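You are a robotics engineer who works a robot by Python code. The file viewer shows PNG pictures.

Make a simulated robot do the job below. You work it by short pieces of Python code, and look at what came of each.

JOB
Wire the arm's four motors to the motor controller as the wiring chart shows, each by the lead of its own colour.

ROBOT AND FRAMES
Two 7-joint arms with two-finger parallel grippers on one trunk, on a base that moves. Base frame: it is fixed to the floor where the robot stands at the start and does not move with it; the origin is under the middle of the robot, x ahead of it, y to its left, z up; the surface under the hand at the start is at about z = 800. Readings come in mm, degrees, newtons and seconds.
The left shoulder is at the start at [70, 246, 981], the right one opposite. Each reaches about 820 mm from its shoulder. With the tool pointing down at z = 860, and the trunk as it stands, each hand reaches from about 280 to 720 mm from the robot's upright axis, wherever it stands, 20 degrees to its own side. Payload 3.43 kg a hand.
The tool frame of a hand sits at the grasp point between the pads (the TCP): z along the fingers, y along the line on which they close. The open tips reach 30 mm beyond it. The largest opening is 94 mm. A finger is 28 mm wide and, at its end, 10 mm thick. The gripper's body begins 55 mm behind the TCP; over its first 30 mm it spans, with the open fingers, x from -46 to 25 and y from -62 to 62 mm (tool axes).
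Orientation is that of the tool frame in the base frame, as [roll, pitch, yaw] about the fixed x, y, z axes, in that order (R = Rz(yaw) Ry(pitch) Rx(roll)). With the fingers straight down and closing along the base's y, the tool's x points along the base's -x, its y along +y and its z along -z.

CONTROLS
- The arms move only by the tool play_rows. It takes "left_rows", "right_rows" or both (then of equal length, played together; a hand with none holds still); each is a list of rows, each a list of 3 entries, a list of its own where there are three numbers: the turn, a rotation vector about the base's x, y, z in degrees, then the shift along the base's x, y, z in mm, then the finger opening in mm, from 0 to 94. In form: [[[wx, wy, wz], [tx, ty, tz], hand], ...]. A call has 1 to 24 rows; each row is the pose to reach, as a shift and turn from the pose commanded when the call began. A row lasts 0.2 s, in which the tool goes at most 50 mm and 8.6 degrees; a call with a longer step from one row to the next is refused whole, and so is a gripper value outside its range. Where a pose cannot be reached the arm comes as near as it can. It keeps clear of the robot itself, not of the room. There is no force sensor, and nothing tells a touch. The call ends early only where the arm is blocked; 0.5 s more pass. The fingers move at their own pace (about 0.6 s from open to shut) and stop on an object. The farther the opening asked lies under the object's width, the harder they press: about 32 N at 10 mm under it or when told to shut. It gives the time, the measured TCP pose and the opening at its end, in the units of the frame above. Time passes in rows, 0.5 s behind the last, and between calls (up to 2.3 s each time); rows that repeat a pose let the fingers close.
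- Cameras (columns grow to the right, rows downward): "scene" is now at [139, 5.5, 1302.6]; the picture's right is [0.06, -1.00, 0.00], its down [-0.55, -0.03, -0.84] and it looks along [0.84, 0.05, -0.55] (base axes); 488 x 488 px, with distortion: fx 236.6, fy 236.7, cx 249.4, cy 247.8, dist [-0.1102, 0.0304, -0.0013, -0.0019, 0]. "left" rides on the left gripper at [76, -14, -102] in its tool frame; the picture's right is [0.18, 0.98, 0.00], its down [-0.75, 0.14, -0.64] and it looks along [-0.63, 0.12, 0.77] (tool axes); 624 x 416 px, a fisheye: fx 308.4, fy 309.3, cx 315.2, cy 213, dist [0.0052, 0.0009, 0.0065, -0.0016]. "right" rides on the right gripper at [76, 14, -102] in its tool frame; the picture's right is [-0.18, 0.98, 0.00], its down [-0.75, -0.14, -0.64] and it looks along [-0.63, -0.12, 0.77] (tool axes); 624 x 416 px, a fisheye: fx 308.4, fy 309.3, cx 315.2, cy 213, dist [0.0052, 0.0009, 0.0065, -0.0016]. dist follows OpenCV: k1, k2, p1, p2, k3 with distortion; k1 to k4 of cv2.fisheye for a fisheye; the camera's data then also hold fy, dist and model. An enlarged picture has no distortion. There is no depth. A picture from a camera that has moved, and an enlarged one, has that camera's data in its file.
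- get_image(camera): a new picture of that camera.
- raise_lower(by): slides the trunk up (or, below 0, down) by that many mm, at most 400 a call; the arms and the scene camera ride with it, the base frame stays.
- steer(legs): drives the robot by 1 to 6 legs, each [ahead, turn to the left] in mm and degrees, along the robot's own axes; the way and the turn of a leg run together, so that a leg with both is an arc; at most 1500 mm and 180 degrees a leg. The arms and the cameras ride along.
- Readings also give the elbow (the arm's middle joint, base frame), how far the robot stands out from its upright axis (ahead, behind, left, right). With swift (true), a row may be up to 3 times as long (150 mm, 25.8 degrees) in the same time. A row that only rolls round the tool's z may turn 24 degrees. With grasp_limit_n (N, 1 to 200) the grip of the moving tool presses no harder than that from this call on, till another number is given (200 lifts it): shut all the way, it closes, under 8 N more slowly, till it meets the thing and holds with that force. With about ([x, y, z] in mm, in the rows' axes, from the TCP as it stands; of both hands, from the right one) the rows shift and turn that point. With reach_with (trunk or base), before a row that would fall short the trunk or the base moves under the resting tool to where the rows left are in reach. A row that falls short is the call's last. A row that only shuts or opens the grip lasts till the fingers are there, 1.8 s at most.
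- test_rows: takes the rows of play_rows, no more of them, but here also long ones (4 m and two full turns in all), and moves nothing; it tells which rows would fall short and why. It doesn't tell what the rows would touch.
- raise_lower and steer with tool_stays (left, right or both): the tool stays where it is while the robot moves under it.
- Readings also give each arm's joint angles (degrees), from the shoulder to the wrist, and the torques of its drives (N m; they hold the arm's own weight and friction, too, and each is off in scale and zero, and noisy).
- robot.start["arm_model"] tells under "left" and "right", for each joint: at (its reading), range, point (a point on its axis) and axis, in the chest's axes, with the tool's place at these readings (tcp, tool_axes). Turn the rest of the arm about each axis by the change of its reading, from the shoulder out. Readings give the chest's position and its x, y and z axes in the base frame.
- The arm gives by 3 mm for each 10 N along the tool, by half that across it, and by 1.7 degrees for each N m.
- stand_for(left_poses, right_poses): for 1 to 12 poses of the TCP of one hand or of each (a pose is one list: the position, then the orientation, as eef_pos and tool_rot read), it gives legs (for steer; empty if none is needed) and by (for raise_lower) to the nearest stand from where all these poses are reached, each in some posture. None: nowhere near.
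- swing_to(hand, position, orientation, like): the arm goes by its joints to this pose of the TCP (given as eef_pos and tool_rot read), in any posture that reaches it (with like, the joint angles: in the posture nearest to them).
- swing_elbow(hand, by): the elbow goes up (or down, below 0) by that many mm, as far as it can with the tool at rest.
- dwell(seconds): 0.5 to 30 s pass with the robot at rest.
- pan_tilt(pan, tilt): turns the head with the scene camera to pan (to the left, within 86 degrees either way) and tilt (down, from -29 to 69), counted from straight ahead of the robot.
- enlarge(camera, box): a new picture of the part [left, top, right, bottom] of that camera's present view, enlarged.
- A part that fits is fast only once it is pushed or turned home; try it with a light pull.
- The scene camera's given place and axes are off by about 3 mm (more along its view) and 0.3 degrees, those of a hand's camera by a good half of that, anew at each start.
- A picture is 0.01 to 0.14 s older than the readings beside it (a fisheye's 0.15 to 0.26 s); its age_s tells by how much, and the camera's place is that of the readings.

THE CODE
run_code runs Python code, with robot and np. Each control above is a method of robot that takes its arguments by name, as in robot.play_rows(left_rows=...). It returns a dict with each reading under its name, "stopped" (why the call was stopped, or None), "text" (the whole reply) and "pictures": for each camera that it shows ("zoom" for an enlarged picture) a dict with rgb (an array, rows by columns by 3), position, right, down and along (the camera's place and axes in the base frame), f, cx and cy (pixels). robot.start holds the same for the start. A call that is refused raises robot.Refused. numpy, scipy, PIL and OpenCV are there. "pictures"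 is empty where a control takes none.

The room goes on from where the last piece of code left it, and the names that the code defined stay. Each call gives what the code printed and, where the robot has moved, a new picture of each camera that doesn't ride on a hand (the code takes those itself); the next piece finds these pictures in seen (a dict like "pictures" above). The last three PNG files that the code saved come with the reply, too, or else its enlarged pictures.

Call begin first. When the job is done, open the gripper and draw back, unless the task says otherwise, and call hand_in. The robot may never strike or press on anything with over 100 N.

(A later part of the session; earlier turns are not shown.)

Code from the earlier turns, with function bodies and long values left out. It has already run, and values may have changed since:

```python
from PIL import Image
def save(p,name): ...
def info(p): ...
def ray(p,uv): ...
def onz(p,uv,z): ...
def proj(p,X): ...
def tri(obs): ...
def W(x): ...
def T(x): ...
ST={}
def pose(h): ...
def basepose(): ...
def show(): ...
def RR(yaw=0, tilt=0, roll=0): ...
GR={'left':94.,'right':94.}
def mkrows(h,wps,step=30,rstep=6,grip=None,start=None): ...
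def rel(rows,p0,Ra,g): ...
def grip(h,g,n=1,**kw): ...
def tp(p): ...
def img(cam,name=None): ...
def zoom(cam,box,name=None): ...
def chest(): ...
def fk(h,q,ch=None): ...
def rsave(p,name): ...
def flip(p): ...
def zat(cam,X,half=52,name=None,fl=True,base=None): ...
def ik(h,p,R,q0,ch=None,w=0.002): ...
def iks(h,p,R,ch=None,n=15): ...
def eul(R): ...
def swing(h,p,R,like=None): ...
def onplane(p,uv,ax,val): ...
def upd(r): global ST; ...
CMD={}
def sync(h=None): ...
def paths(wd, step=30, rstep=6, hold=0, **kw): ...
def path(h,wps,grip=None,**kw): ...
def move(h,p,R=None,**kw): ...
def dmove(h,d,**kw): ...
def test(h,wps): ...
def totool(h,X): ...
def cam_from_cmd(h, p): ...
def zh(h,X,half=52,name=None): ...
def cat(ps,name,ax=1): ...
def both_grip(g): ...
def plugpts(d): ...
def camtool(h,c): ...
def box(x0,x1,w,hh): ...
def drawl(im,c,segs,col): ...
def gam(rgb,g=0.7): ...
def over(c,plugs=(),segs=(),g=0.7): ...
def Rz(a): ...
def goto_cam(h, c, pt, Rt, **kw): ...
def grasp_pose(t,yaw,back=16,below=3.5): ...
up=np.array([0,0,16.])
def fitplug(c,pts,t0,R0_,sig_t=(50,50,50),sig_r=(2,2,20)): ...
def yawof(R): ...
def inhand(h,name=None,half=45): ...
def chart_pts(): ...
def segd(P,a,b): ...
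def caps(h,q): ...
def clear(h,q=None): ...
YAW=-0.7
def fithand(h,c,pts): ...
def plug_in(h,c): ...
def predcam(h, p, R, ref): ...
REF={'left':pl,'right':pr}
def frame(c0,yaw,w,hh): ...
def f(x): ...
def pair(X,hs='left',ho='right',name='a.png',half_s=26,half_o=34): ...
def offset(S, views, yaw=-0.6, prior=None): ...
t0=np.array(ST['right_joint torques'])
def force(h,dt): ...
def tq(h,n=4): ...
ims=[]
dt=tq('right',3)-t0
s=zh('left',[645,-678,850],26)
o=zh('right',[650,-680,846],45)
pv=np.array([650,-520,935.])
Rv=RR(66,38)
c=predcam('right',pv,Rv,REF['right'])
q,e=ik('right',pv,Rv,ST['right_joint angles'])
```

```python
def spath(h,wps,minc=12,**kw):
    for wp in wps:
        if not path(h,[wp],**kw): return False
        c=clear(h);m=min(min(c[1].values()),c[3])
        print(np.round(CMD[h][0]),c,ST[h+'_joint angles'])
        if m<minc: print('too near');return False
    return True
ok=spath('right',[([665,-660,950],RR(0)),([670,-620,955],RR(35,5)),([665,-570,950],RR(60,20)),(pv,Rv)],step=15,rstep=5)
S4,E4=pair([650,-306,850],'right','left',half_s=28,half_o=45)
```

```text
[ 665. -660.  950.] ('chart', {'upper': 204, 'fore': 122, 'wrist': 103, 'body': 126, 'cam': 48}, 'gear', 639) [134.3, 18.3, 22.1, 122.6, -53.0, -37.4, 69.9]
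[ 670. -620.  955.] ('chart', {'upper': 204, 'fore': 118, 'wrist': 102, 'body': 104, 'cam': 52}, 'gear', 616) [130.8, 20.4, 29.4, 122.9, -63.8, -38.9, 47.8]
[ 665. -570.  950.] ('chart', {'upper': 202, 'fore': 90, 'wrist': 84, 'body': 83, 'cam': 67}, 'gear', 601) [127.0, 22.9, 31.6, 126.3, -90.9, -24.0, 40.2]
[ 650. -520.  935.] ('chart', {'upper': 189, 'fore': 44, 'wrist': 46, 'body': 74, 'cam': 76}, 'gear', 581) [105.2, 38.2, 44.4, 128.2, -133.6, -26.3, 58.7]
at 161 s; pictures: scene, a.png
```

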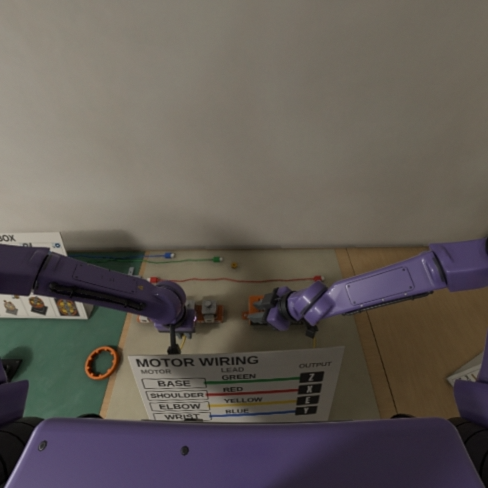

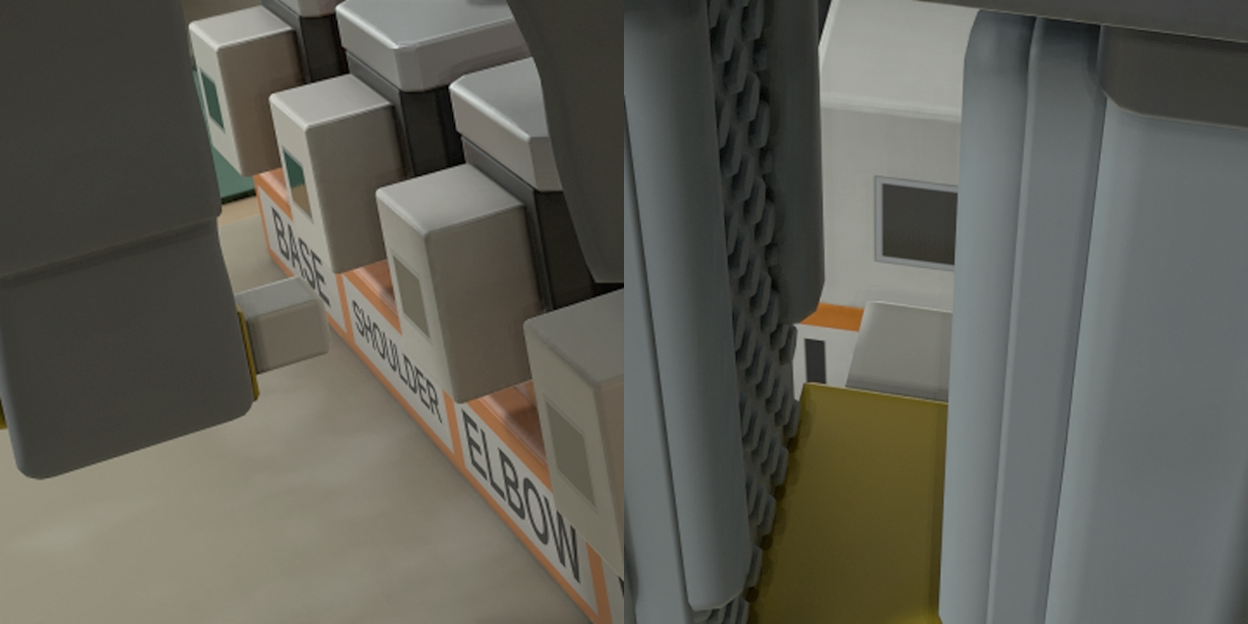

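```python
d=offset(np.array([660.5,-304,847]),[(S4,{'TL':(393,253),'TR':(418,280),'BR':(429,338),'BL':(403,312)},{'TL':(298,276),'TR':(321,297),'BR':(330,352)}),(E4,{'TL':(250,176),'BL':(250,262)},{'TL':(244,301)})])
if abs(d[1])<4 and abs(d[2])<5:
    dmove('left',np.array([-3,0,0])-d,step=3,hold=1)
S4,E4=pair([655,-306,848],'right','left',half_s=24,half_o=36)
```

```text
offset [-14.27  -0.79   2.24] dp [ 6.15 19.46 -7.71  1.89  0.08 -1.38] rms 1.99
at 162 s; pictures: scene, a.png
```

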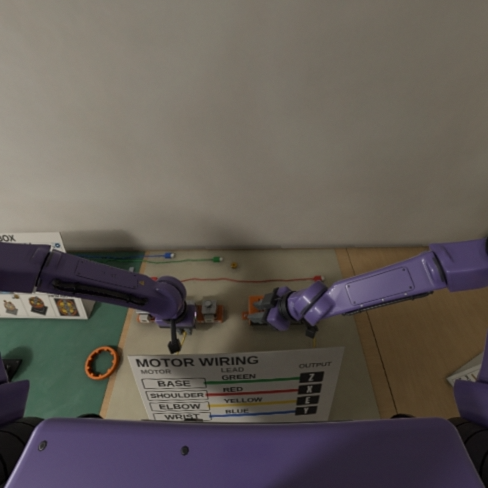

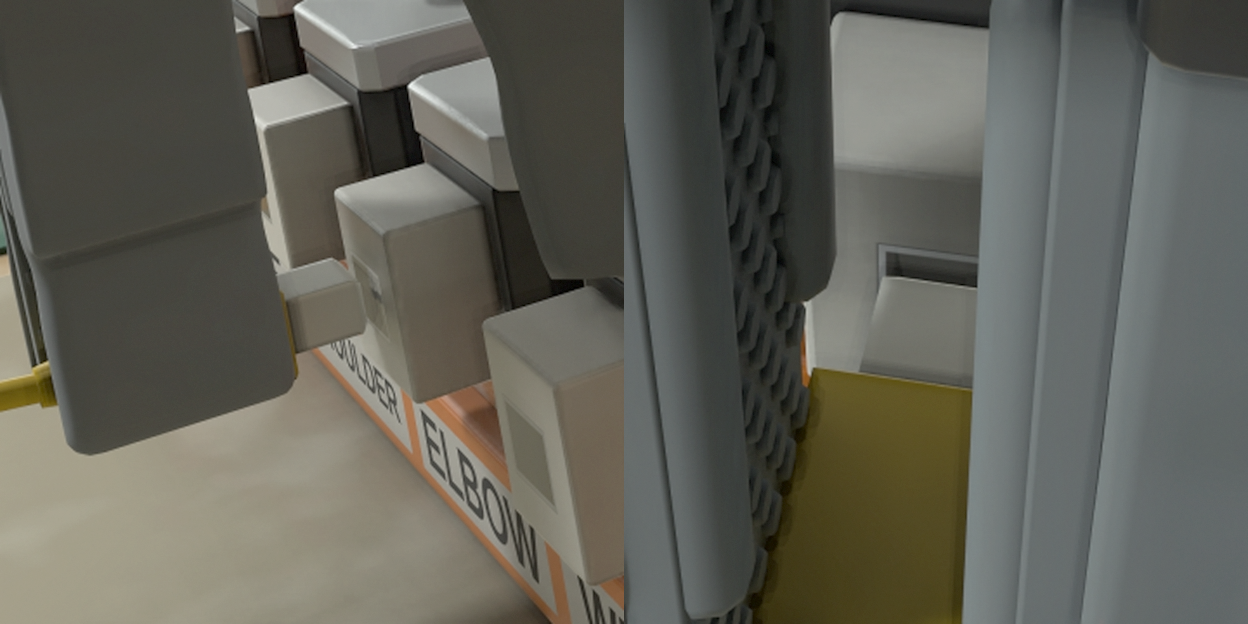

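```python
d=offset(np.array([660.5,-304,847]),[(S4,{'TL':(351,253),'TR':(377,279),'BR':(387,337)},{'TL':(331,257),'TR':(356,280),'BR':(365,335)}),(E4,{'TL':(253,243)},{'TL':(260,277)})])
```

```text
offset [-2.89  0.19  1.  ] dp [ 5.96 16.81 -7.57  1.85 -1.86  0.62] rms 2.15
at 162 s; pictures: none, as the robot has not moved
```

```python
AX=Rz(-0.6)[:,0]
def push(h,steps,X,hs,fmax=22,name='a.png',hs_half=24):
    ims=[]
    for dx in steps:
        dmove(h,AX*dx,step=1.3,hold=1);dt=tq(h,3)-T0[h];F=force(h,dt);print('step',dx,'F',F,'read',pose(h)[0],'cmd',CMD[h][0],'grip',ST[h+'_grip_width'])
        s,o=pair(X,hs,h,half_s=hs_half);ims.append(np.hstack([over(s)['rgb'][170:470],over(o)['rgb'][170:470]]))
        if np.linalg.norm(F)>fmax: print('force high');break
    Image.fromarray(np.vstack(ims[-4:])).save(name)
T0={}
dmove('left',[0.8,-0.15,-0.9],step=2,hold=1);T0['left']=tq('left')
push('left',[3,3],[655,-306,848],'right',fmax=12)
```

```text
step 3 F [ 1.17 -0.33 -2.97] read [ 636.66 -304.54  873.4 ] cmd [ 635.07 -303.39  873.86] grip 15.8
step 3 F [ 3.74  0.32 -0.44] read [ 638.56 -303.78  873.4 ] cmd [ 638.07 -303.42  873.86] grip 15.8
at 167 s; pictures: scene, a.png
```

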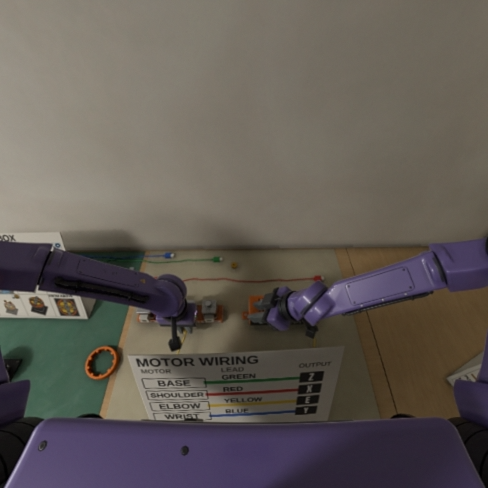

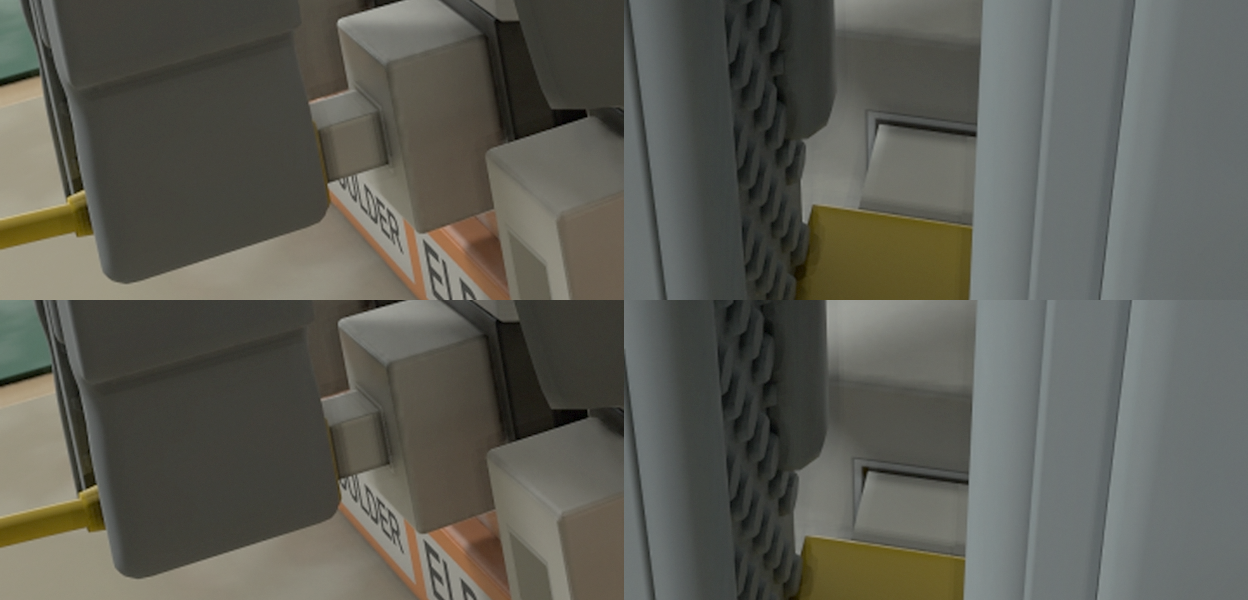

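```python
push('left',[4,3.5,3,2.5],[655,-306,848],'right')
```

```text
step 4 F [6.73 2.04 0.64] read [ 640.62 -303.72  874.8 ] cmd [ 642.07 -303.46  873.86] grip 15.8
step 3.5 F [10.76  1.33 -1.47] read [ 642.55 -305.11  874.4 ] cmd [ 645.57 -303.5   873.86] grip 15.8
step 3 F [9.76 1.52 0.64] read [ 646.09 -304.55  872.3 ] cmd [ 648.57 -303.53  873.86] grip 15.8
step 2.5 F [13.23  1.14 -0.57] read [ 646.18 -304.59  872.3 ] cmd [ 651.07 -303.56  873.86] grip 15.8
at 175 s; pictures: scene, a.png
```

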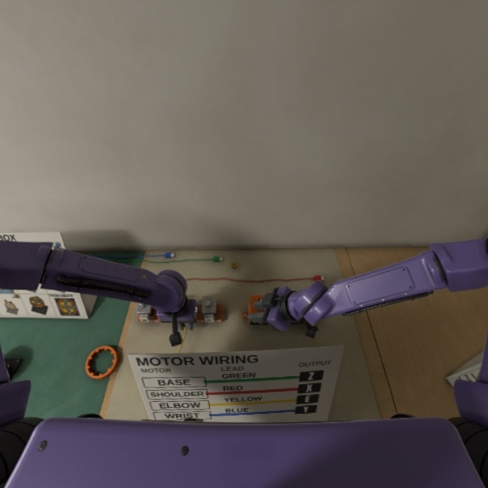

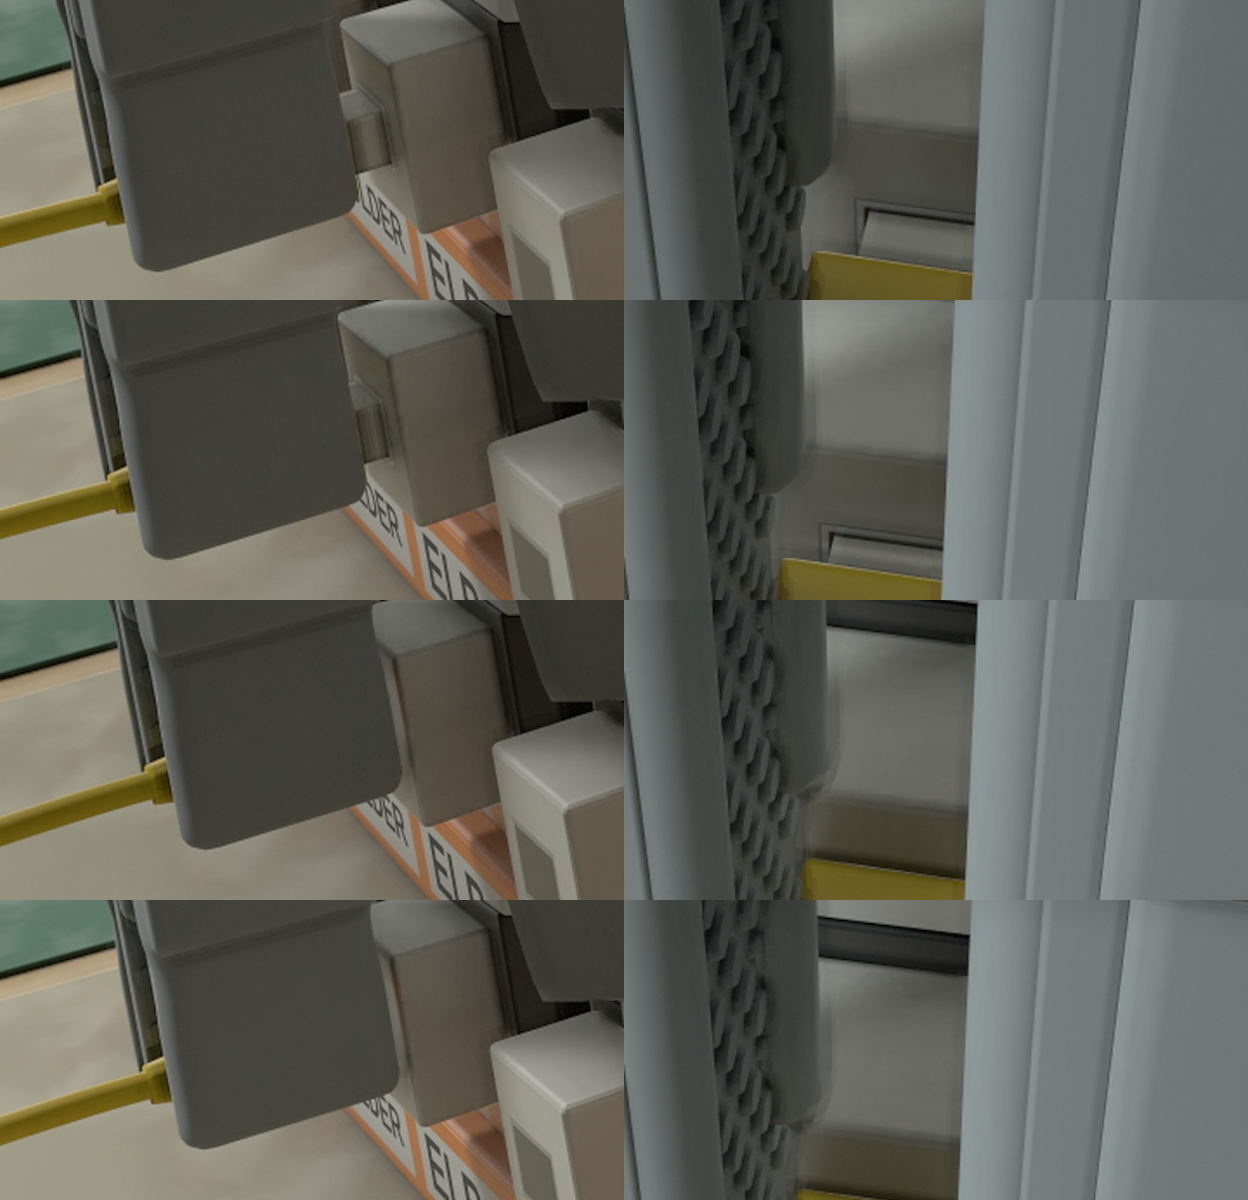

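```python
def pulltest(h,back=9.3,fwd=2.6):
    p0=pose(h)[0]
    dmove(h,-AX*back,step=1.6,hold=1);F=force(h,tq(h,3)-T0[h]);d=pose(h)[0]-p0;print('pull F',F,'moved',d)
    dmove(h,AX*fwd,step=1.3,hold=1);F2=force(h,tq(h,3)-T0[h]);print('neutral F',F2,'cmd',CMD[h][0])
    return F[0]<-2 and abs(d[0])<2.2
def release(h,X,hs,name='a.png'):
    grip(h,28,n=2);dmove(h,-AX*3,step=3);dmove(h,[0,0,50],step=10,hold=1)
    s=zh(hs,X,24);o=zh(h,X,45);cat([over(s),over(o)],name);print(clear(h))
if pulltest('left'):
    home_cmd_ELBOW=CMD['left'][0].copy()
    release('left',[650,-304,847],'right')
```

```text
pull F [-3.28  2.4  -0.39] moved [-0.5   0.09 -0.4 ]
neutral F [0.17 2.6  0.67] cmd [ 644.37 -303.49  873.86]
('chart', {'upper': 180, 'fore': 94, 'wrist': 86, 'body': 116, 'cam': 37}, 'gear', 283)
at 182 s; pictures: scene, a.png
```

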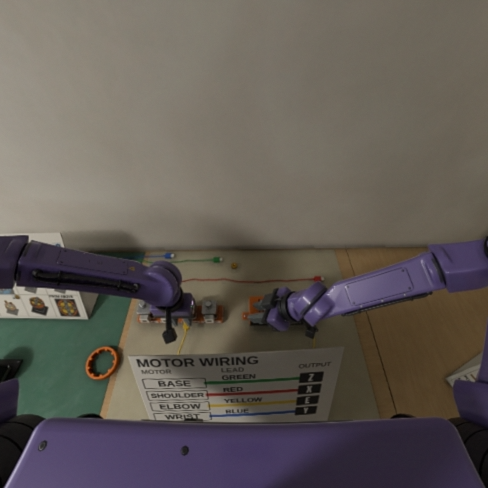

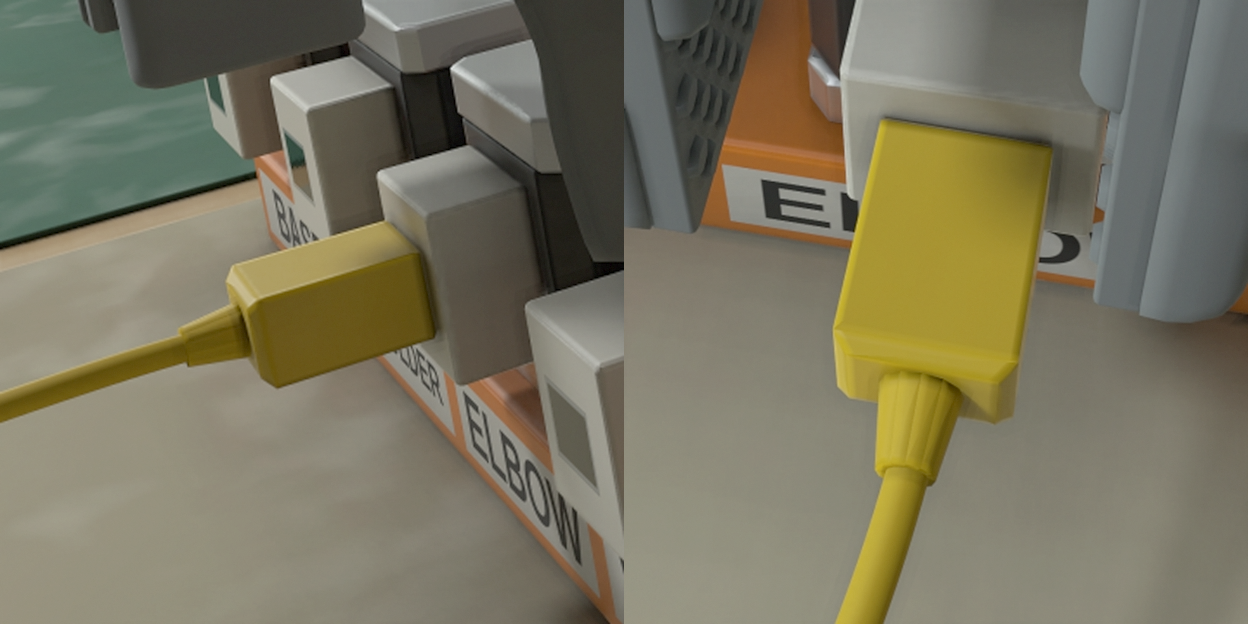

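```python
ok=spath('right',[([668,-570,955],RR(60,20)),([700,-630,1000],RR(30,0)),([790,-720,1000],RR(-45,0)),([820,-735,880],RR(-90,0))],step=20,rstep=6)
ok=spath('left',[([690,-290,1000],RR(0,0)),([790,-200,1000],RR(50,0)),([827,-160,880],RR(90,0))],step=20,rstep=6)
cl=zh('left',[828,-152,812],52);cr=zh('right',[820,-742,808],52)
cat([over(cl),over(cr)],'a.png');z3=zoom('scene',[125,230,375,400],'c.png')
```

```text
[ 668. -570.  955.] ('chart', {'upper': 206, 'fore': 93, 'wrist': 85, 'body': 82, 'cam': 66}, 'gear', 603) [129.8, 18.9, 28.8, 126.0, -88.7, -19.0, 38.3]
[ 700. -630. 1000.] ('chart', {'upper': 205, 'fore': 179, 'wrist': 147, 'body': 142, 'cam': 98}, 'gear', 616) [135.2, 19.6, 30.4, 115.3, -41.1, -50.7, 38.1]
[ 790. -720. 1000.] ('chart', {'upper': 204, 'fore': 243, 'wrist': 236, 'body': 231, 'cam': 210}, 'gear', 671) [133.8, 13.8, 14.0, 96.4, -16.0, -50.3, 78.7]
[ 820. -735.  880.] ('chart', {'upper': 180, 'fore': 203, 'wrist': 263, 'body': 261, 'cam': 284}, 'gear', 671) [113.4, 5.1, 6.1, 79.8, -3.1, -40.1, 107.6]
[ 690. -290. 1000.] ('chart', {'upper': 185, 'fore': 170, 'wrist': 140, 'body': 154, 'cam': 88}, 'gear', 283) [124.2, 48.8, 43.1, 122.8, -60.4, -73.2, 84.6]
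[ 790. -200. 1000.] ('chart', {'upper': 184, 'fore': 237, 'wrist': 245, 'body': 237, 'cam': 224}, 'gear', 191) [123.4, 47.5, 37.5, 99.5, -49.6, -72.9, 108.3]
[ 827. -160.  880.] ('chart', {'upper': 166, 'fore': 213, 'wrist': 284, 'body': 283, 'cam': 303}, 'gear', 137) [105.2, 39.1, 33.7, 79.8, -49.0, -56.6, 131.0]
at 196 s; pictures: scene, a.png, c.png
```

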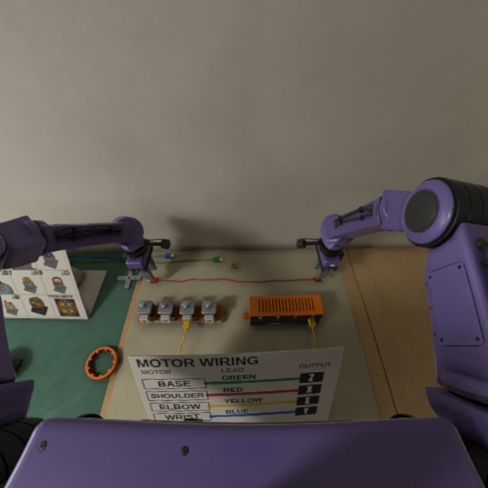

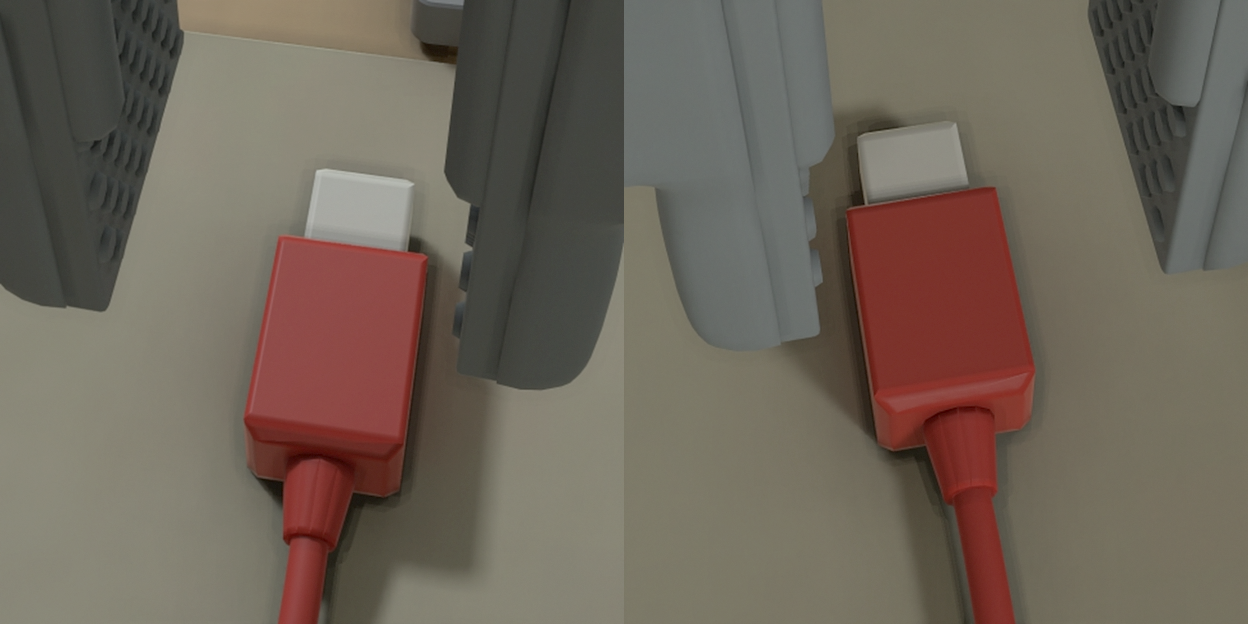

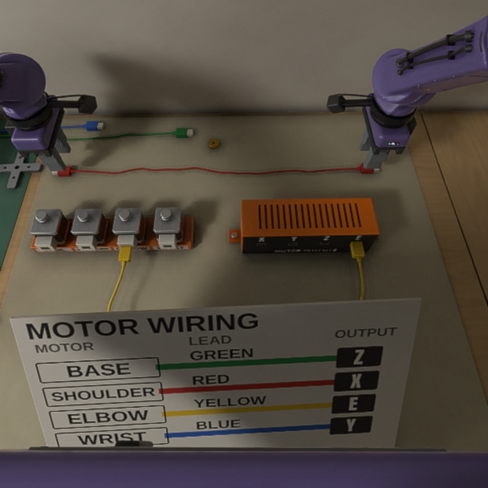

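```python
tl,Rl=fitplug(cl,{'FL':(279,235),'FR':(428,254),'RL':(244,419),'RR':(405,439),'tL':(316,168),'tR':(414,180),'bRL':(250,476),'bRR':(399,497)},np.array([828,-142,808.]),Rz(90),sig_t=(30,30,1.5))
tr,Rr=fitplug(cr,{'FL':(223,210),'FR':(372,186),'RL':(250,396),'RR':(412,370),'tL':(233,135),'tR':(332,121),'bRL':(256,452),'bRR':(407,427)},np.array([820,-752,805.]),Rz(-90),sig_t=(30,30,1.5))
gl=goto_cam('left',cl,*grasp_pose(tl,yawof(Rl)));gr=goto_cam('right',cr,*grasp_pose(tr,yawof(Rr)));print(gl[0],gr[0])
both_grip(25)
paths({'left':[(gl[0]+up*0.9,gl[1])],'right':[(gr[0]+up*0.9,gr[1])]},step=8,hold=1)
cl=zh('left',tl+[0,-10,0],60);cr=zh('right',tr+[0,10,0],60)
cat([over(cl,[(tl,Rl)]),over(cr,[(tr,Rr)])],'a.png')
print(camtool('left',cl)[0]-grasp_pose(tl,yawof(Rl))[0],camtool('right',cr)[0]-grasp_pose(tr,yawof(Rr))[0])
```

```text
fit [ 831.21 -144.18  803.6 ] [-1.29  3.68 91.71] rms 0.61
fit [ 819.96 -751.86  805.06] [  0.01   2.56 -90.82] rms 0.33
[ 829.37 -158.49  830.1 ] [ 820.92 -736.48  832.76]
[-0.51  1.5  14.8 ] [ 1.32  1.16 13.54]
at 198 s; pictures: scene, a.png
```

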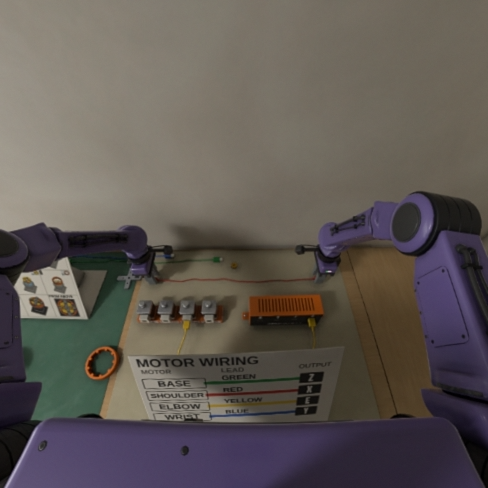

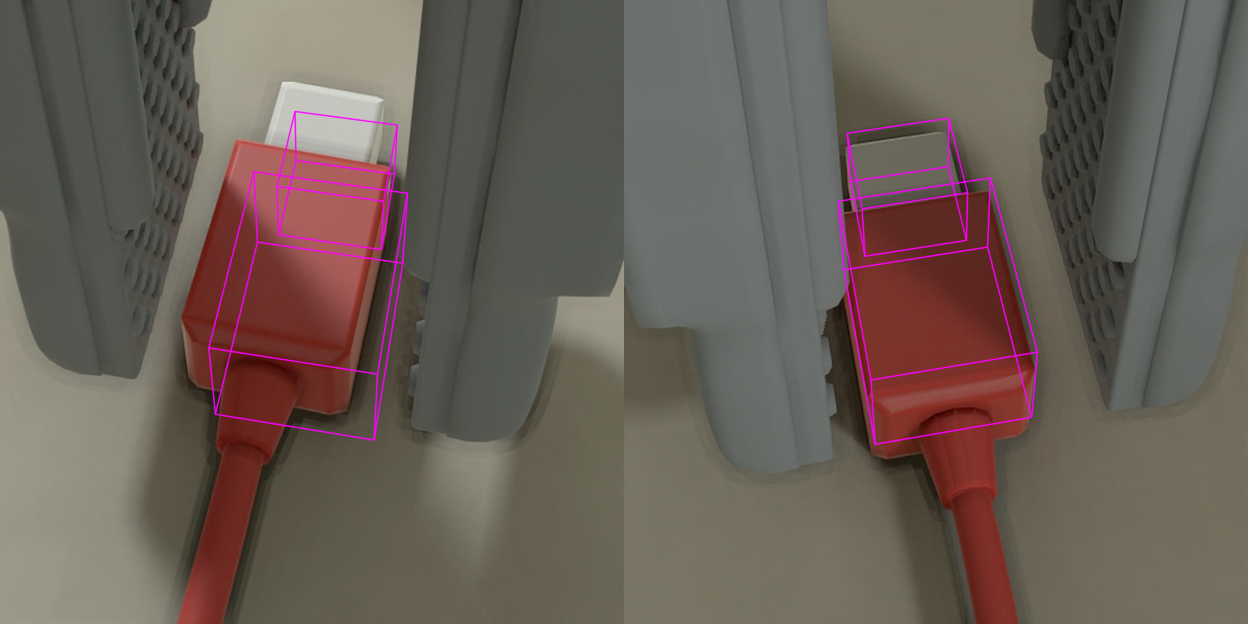

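```python
tl,Rl=fitplug(cl,{'FL':(236,140),'FR':(394,165),'RL':(182,318),'RR':(351,349),'tL':(283,80),'tR':(384,96),'bRL':(187,386),'bRR':(348,415)},np.array([828,-142,807.]),Rz(90),sig_t=(30,30,3))
tr,Rr=fitplug(cr,{'FL':(219,214),'FR':(364,191),'RL':(246,397),'RR':(411,368),'tL':(223,145),'tR':(322,130),'bRL':(249,460),'bRR':(404,433)},np.array([820,-752,805.]),Rz(-90),sig_t=(30,30,3))
gl=goto_cam('left',cl,*grasp_pose(tl,yawof(Rl)));gr=goto_cam('right',cr,*grasp_pose(tr,yawof(Rr)));print(gl[0],gr[0],CMD['left'][0],CMD['right'][0],pose('left')[0],pose('right')[0])
```

```text
fit [ 829.26 -143.67  808.07] [-1.07  2.29 89.82] rms 0.59
fit [ 820.02 -751.87  802.56] [  0.12   0.88 -90.83] rms 0.96
[ 827.4  -159.49  834.16] [ 819.66 -737.65  831.13] [ 829.37 -158.49  844.5 ] [ 820.92 -736.48  847.16] [ 830.72 -157.36  844.  ] [ 821.75 -736.29  847.3 ]
at 198 s; pictures: none, as the robot has not moved
```

```python
gl=(np.array([gl[0][0],gl[0][1],835.0]),gl[1]);gr=(np.array([gr[0][0],gr[0][1],832.2]),gr[1])
def grasp2(gl,gr):
    paths({'left':[(np.r_[gl[0][:2],CMD['left'][0][2]],gl[1]),gl],'right':[(np.r_[gr[0][:2],CMD['right'][0][2]],gr[1]),gr]},step=4,hold=2)
    a=inhand('left',half=60);b=inhand('right',half=60)
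    GR['left']=GR['right']=0
    upd(robot.play_rows(left_rows=[[[0,0,0],[0,0,0],0]]*6,right_rows=[[[0,0,0],[0,0,0],0]]*6,grasp_limit_n=32))
    print(ST['left_grip_width'],ST['right_grip_width'])
    paths({'left':[(CMD['left'][0]+[0,-3,25],None)],'right':[(CMD['right'][0]+[0,3,25],None)]},step=8,hold=2)
    c=inhand('left',half=50);d=inhand('right',half=50)
    cat([over(a),over(b)],'a.png');cat([over(c),over(d)],'b.png');return c,d
cl,cr=grasp2(gl,gr)
```

```text
15.7 15.8
at 202 s; pictures: scene, a.png, b.png
```

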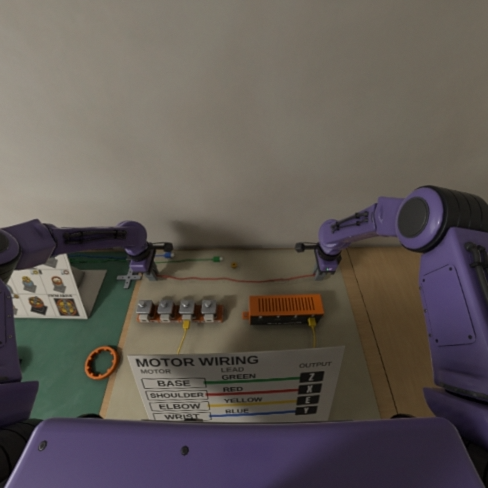

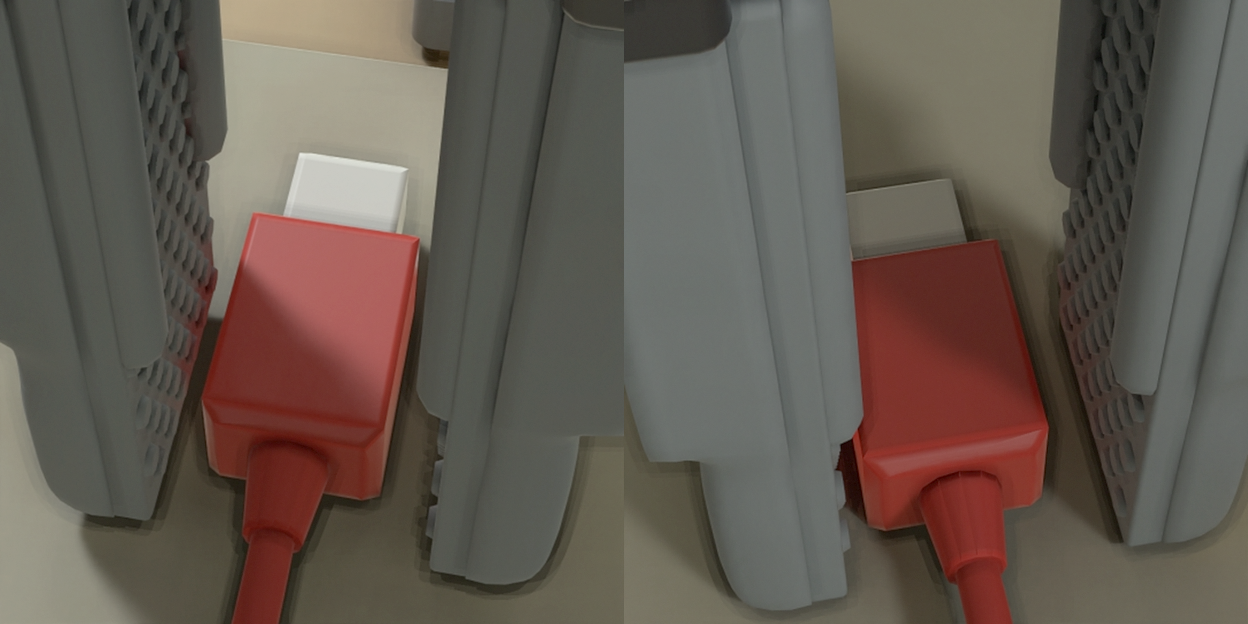

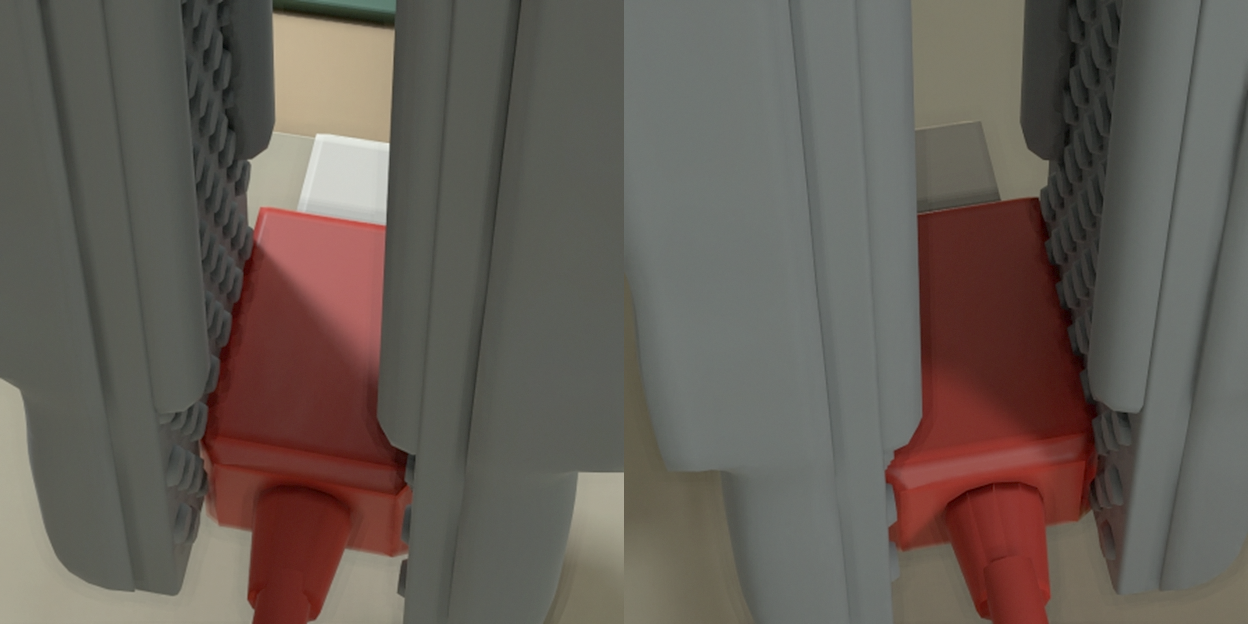

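```python
ok=paths({'left':[([825,-172,930],RR(90)),([790,-190,1070],RR(85))],'right':[([820,-725,930],RR(-90)),([790,-705,1070],RR(-85))]},step=20,hold=1);print(clear('left'),clear('right'))
ok=ok and paths({'left':[([645,-190,1070],RR(70)),([645,-225,1070],RR(20)),([645,-238.5,1050],RR(YAW))],'right':[([645,-695,1070],RR(-70)),([645,-600,1070],RR(-20)),([645,-524,1050],RR(YAW))]},step=20,rstep=5,hold=2);show()
z3=zoom('scene',[125,190,375,440],'c.png')
print(clear('left'),clear('right'))
pl=flip(img('left'));pr=flip(img('right'));cat([pl,pr],'a.png')
```

```text
('chart', {'upper': 186, 'fore': 277, 'wrist': 267, 'body': 241, 'cam': 292}, 'gear', 205) ('chart', {'upper': 206, 'fore': 280, 'wrist': 255, 'body': 227, 'cam': 284}, 'gear', 646)
left [ 647.29 -238.41 1048.1 ] x [-1.    0.02  0.  ] z [-0.  0. -1.] grip 15.6 q [141.2, 65.5, 35.4, 134.1, -55.0, -86.6, 83.5] elbow [ 458.48   21.99 1332.7 ]
right [ 645.23 -523.03 1050.8 ] x [-1.    0.01 -0.  ] z [ 0.  0. -1.] grip 15.8 q [146.4, 3.4, 40.4, 118.6, -23.2, -49.0, 74.6] elbow [ 510.48 -726.9  1472.6 ]
base [ 270.1 -474.5   -1.5] chest z 1242.8 t 211.6
('chart', {'upper': 186, 'fore': 176, 'wrist': 123, 'body': 126, 'cam': 90}, 'gear', 268) ('chart', {'upper': 206, 'fore': 174, 'wrist': 119, 'body': 121, 'cam': 88}, 'gear', 524)
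at 212 s; pictures: scene, c.png, a.png
```

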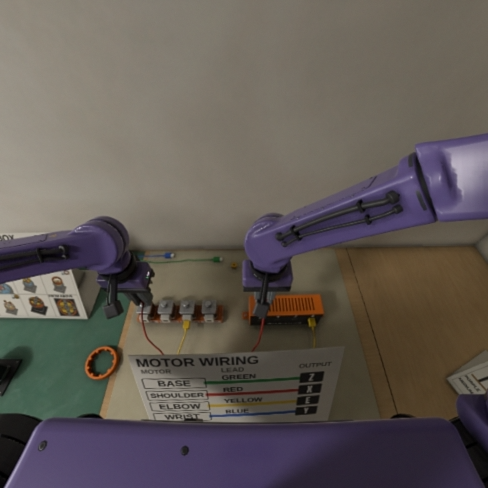

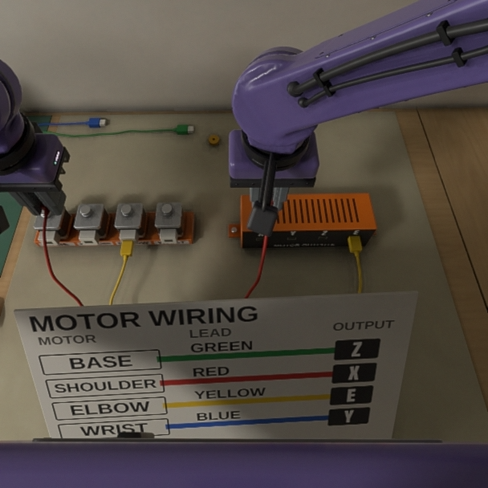

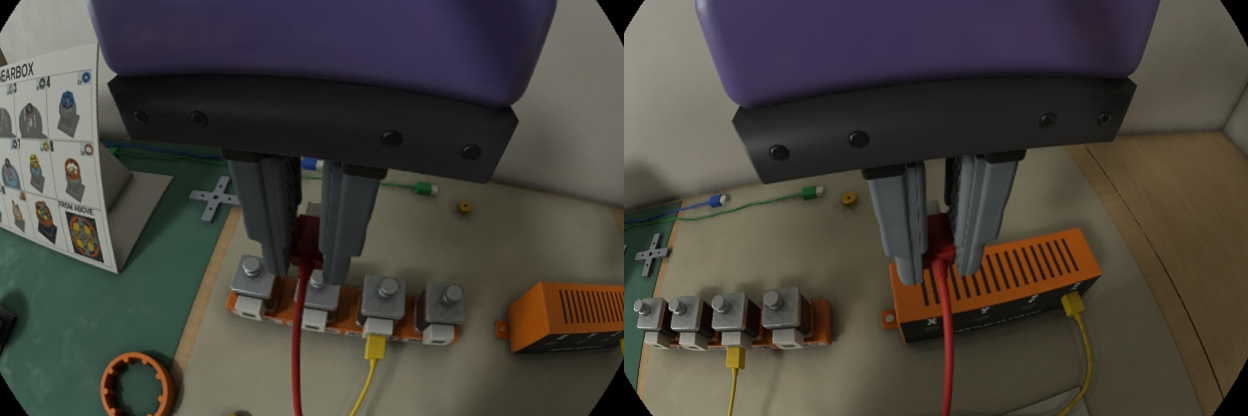

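```python
ok=paths({'left':[([636,-238.3,935],RR(YAW)),([622,-238.3,900],RR(YAW)),([624,-238.3,874],RR(YAW))],'right':[([660,-524,985],RR(10)),([665,-520,970],RR(30,5)),([665,-505,960],RR(50,12))]},step=12,rstep=5,hold=1)
print(clear('left'),clear('right'))
ok=ok and spath('right',[([660,-480,945],RR(60,25)),([650,-455,935],RR(63,38))],step=12,rstep=5,hold=2)
S4,E4=pair([652,-240,848],'right','left',half_s=26,half_o=45)
pl=flip(img('left'));pr=flip(img('right'));cat([pl,pr],'b.png')
```

```text
('chart', {'upper': 178, 'fore': 65, 'wrist': 71, 'body': 127, 'cam': 49}, 'gear', 237) ('chart', {'upper': 203, 'fore': 104, 'wrist': 90, 'body': 86, 'cam': 53}, 'gear', 525)
[ 660. -480.  945.] ('chart', {'upper': 199, 'fore': 73, 'wrist': 70, 'body': 78, 'cam': 67}, 'gear', 524) [126.0, 4.3, 36.1, 121.2, -112.9, -17.2, 73.6]
[ 650. -455.  935.] ('chart', {'upper': 177, 'fore': 37, 'wrist': 39, 'body': 72, 'cam': 71}, 'gear', 516) [105.7, 21.1, 46.9, 123.4, -140.1, -31.8, 83.5]
at 219 s; pictures: scene, a.png, b.png
```

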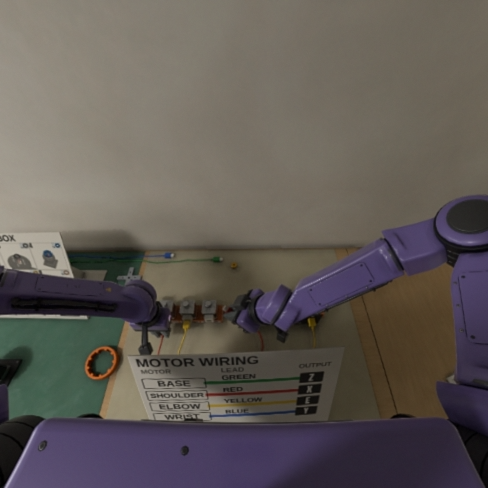

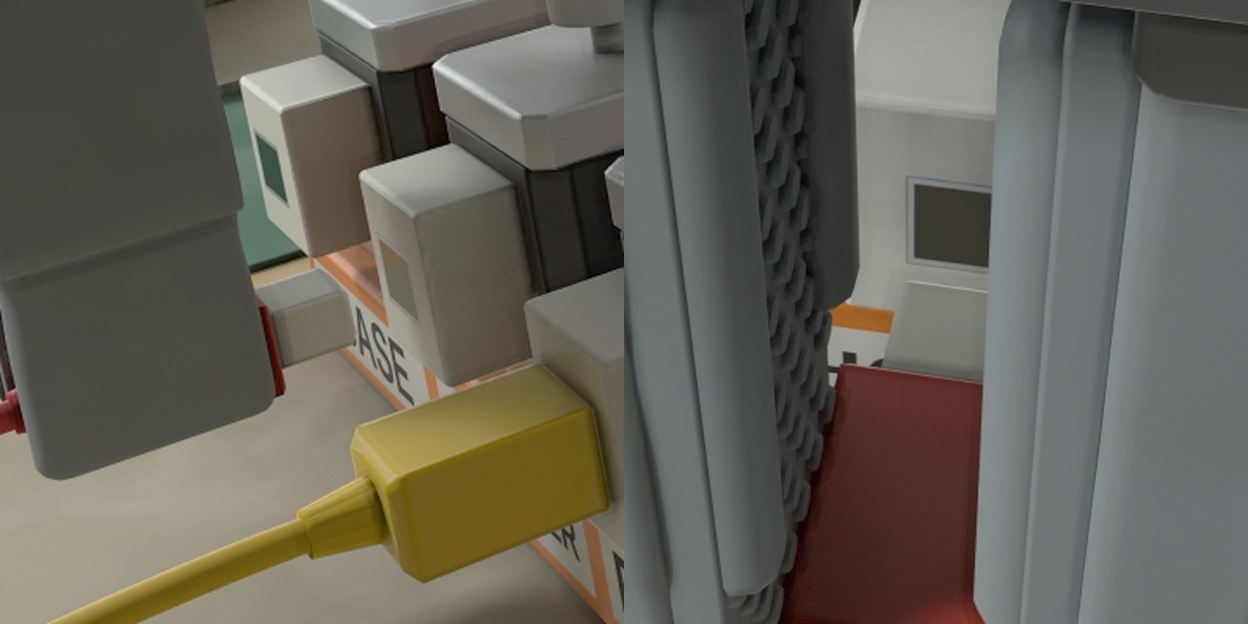

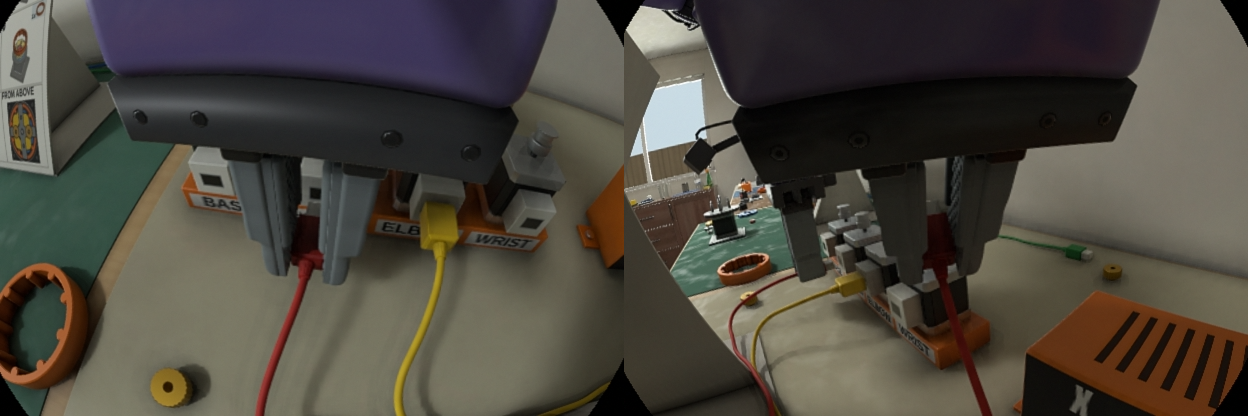

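```python
SS=np.array([661.2,-238.5,847])
d=offset(SS,[(S4,{'TL':(377,232),'TR':(406,261),'BR':(418,324),'BL':(389,294)},{'TL':(317,268),'TR':(345,292),'BR':(355,345)}),(E4,{'TL':(282,176),'BL':(282,264)},{'TL':(282,280)})])
if abs(d[1])<4 and abs(d[2])<5:
    dmove('left',np.array([-2.5,0,0])-d,step=3,hold=2)
S4,E4=pair([655,-240,848],'right','left',half_s=24,half_o=36)
```

```text
offset [-9.1  -0.35 -1.1 ] dp [ 4.39 12.37 -4.44  2.76 -2.47 -1.27] rms 1.74
at 220 s; pictures: scene, a.png
```

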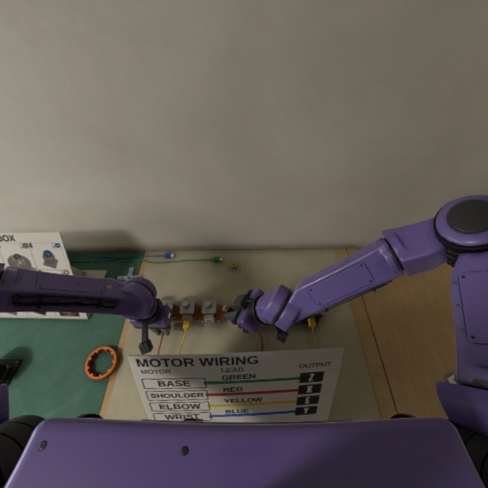

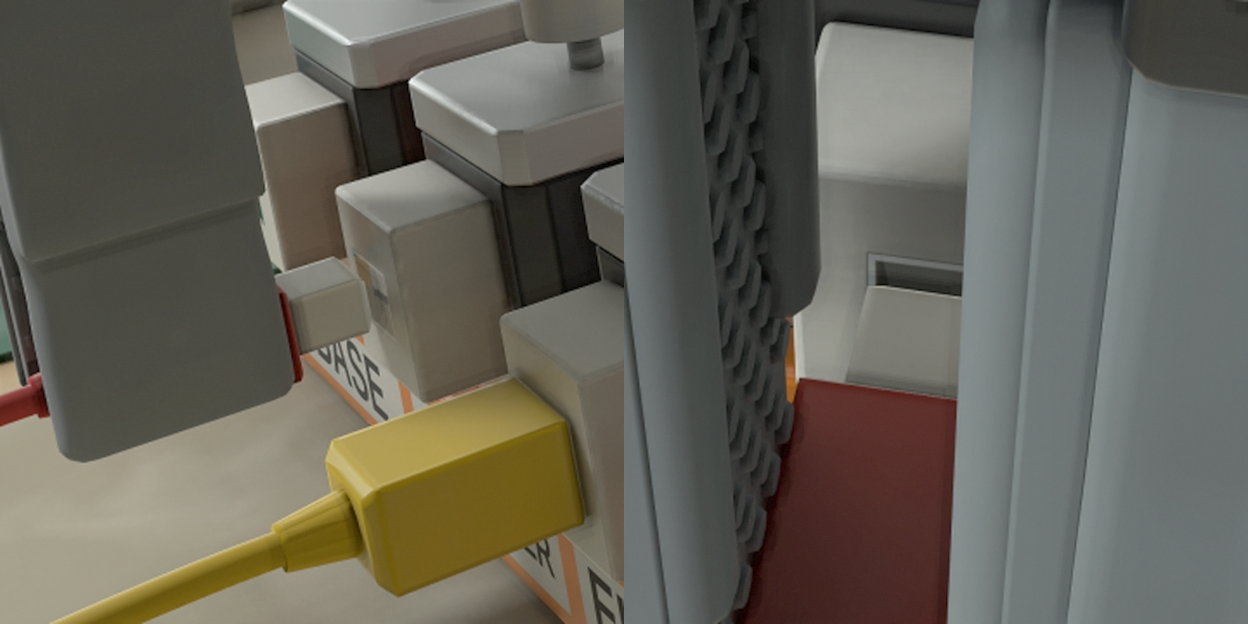

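```python
d=offset(SS,[(S4,{'TL':(353,251),'TR':(383,277),'BR':(395,337)},{'TL':(332,257),'TR':(361,281),'BR':(371,335)}),(E4,{'TL':(243,252)},{'TL':(246,285)})])
dmove('left',np.array([-2.1,0,0.1])-d,step=2,hold=1);T0['left']=tq('left')
push('left',[3,3],[655,-240,848],'right',fmax=12)
```

```text
offset [-2.87  0.49  0.8 ] dp [ 5.45 14.42 -6.53  1.94 -1.3  -1.68] rms 2.03
step 3 F [0.91 0.32 1.68] read [ 634.65 -239.19  873.7 ] cmd [ 634.37 -238.47  874.4 ] grip 15.6
step 3 F [ 3.91 -0.23 -0.23] read [ 638.69 -238.19  873.5 ] cmd [ 637.37 -238.5   874.4 ] grip 15.6
at 226 s; pictures: scene, a.png
```

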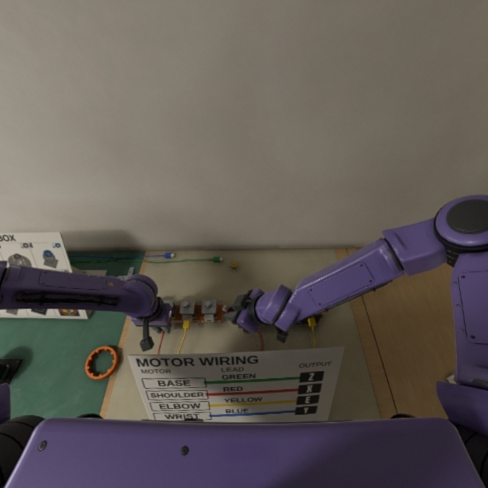

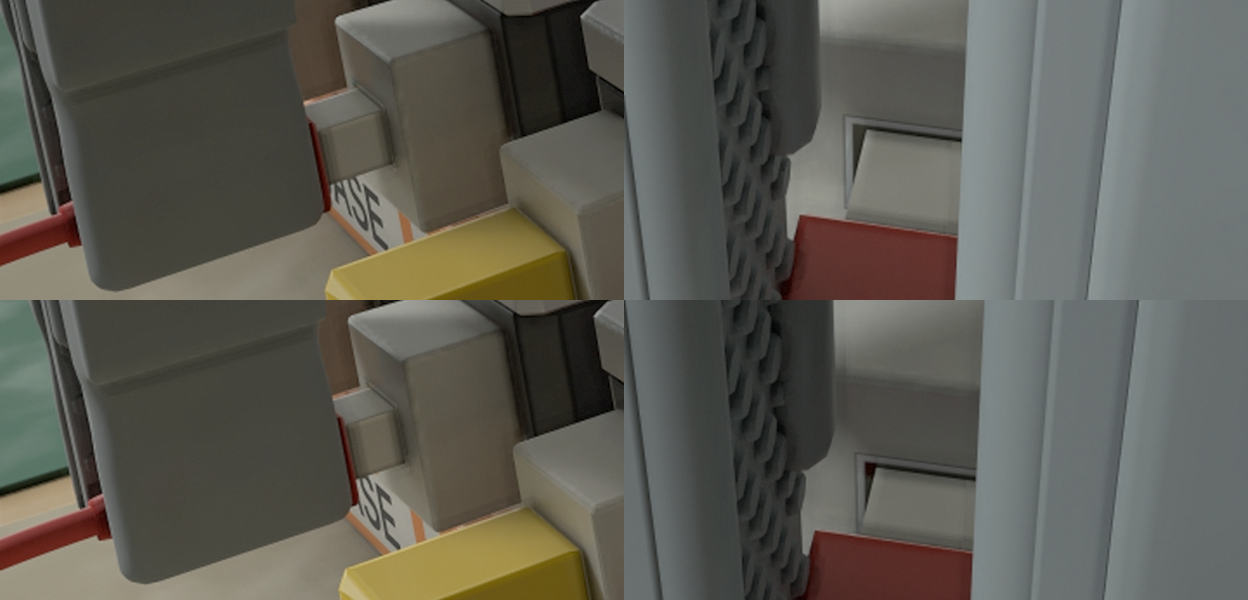

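```python
push('left',[4,3.5,3,2.7],[655,-240,848],'right')
```

```text
step 4 F [ 7.05 -0.1  -0.68] read [ 639.81 -239.16  873.9 ] cmd [ 641.37 -238.54  874.4 ] grip 15.6
step 3.5 F [10.43 -0.5  -0.14] read [ 641.83 -238.65  873.8 ] cmd [ 644.87 -238.58  874.4 ] grip 15.6
step 3 F [ 8.68 -0.23  0.31] read [ 644.76 -237.75  873.8 ] cmd [ 647.87 -238.61  874.4 ] grip 15.6
step 2.7 F [12.48  0.11  0.55] read [ 645.07 -237.77  873.9 ] cmd [ 650.57 -238.64  874.4 ] grip 15.6
at 233 s; pictures: scene, a.png
```

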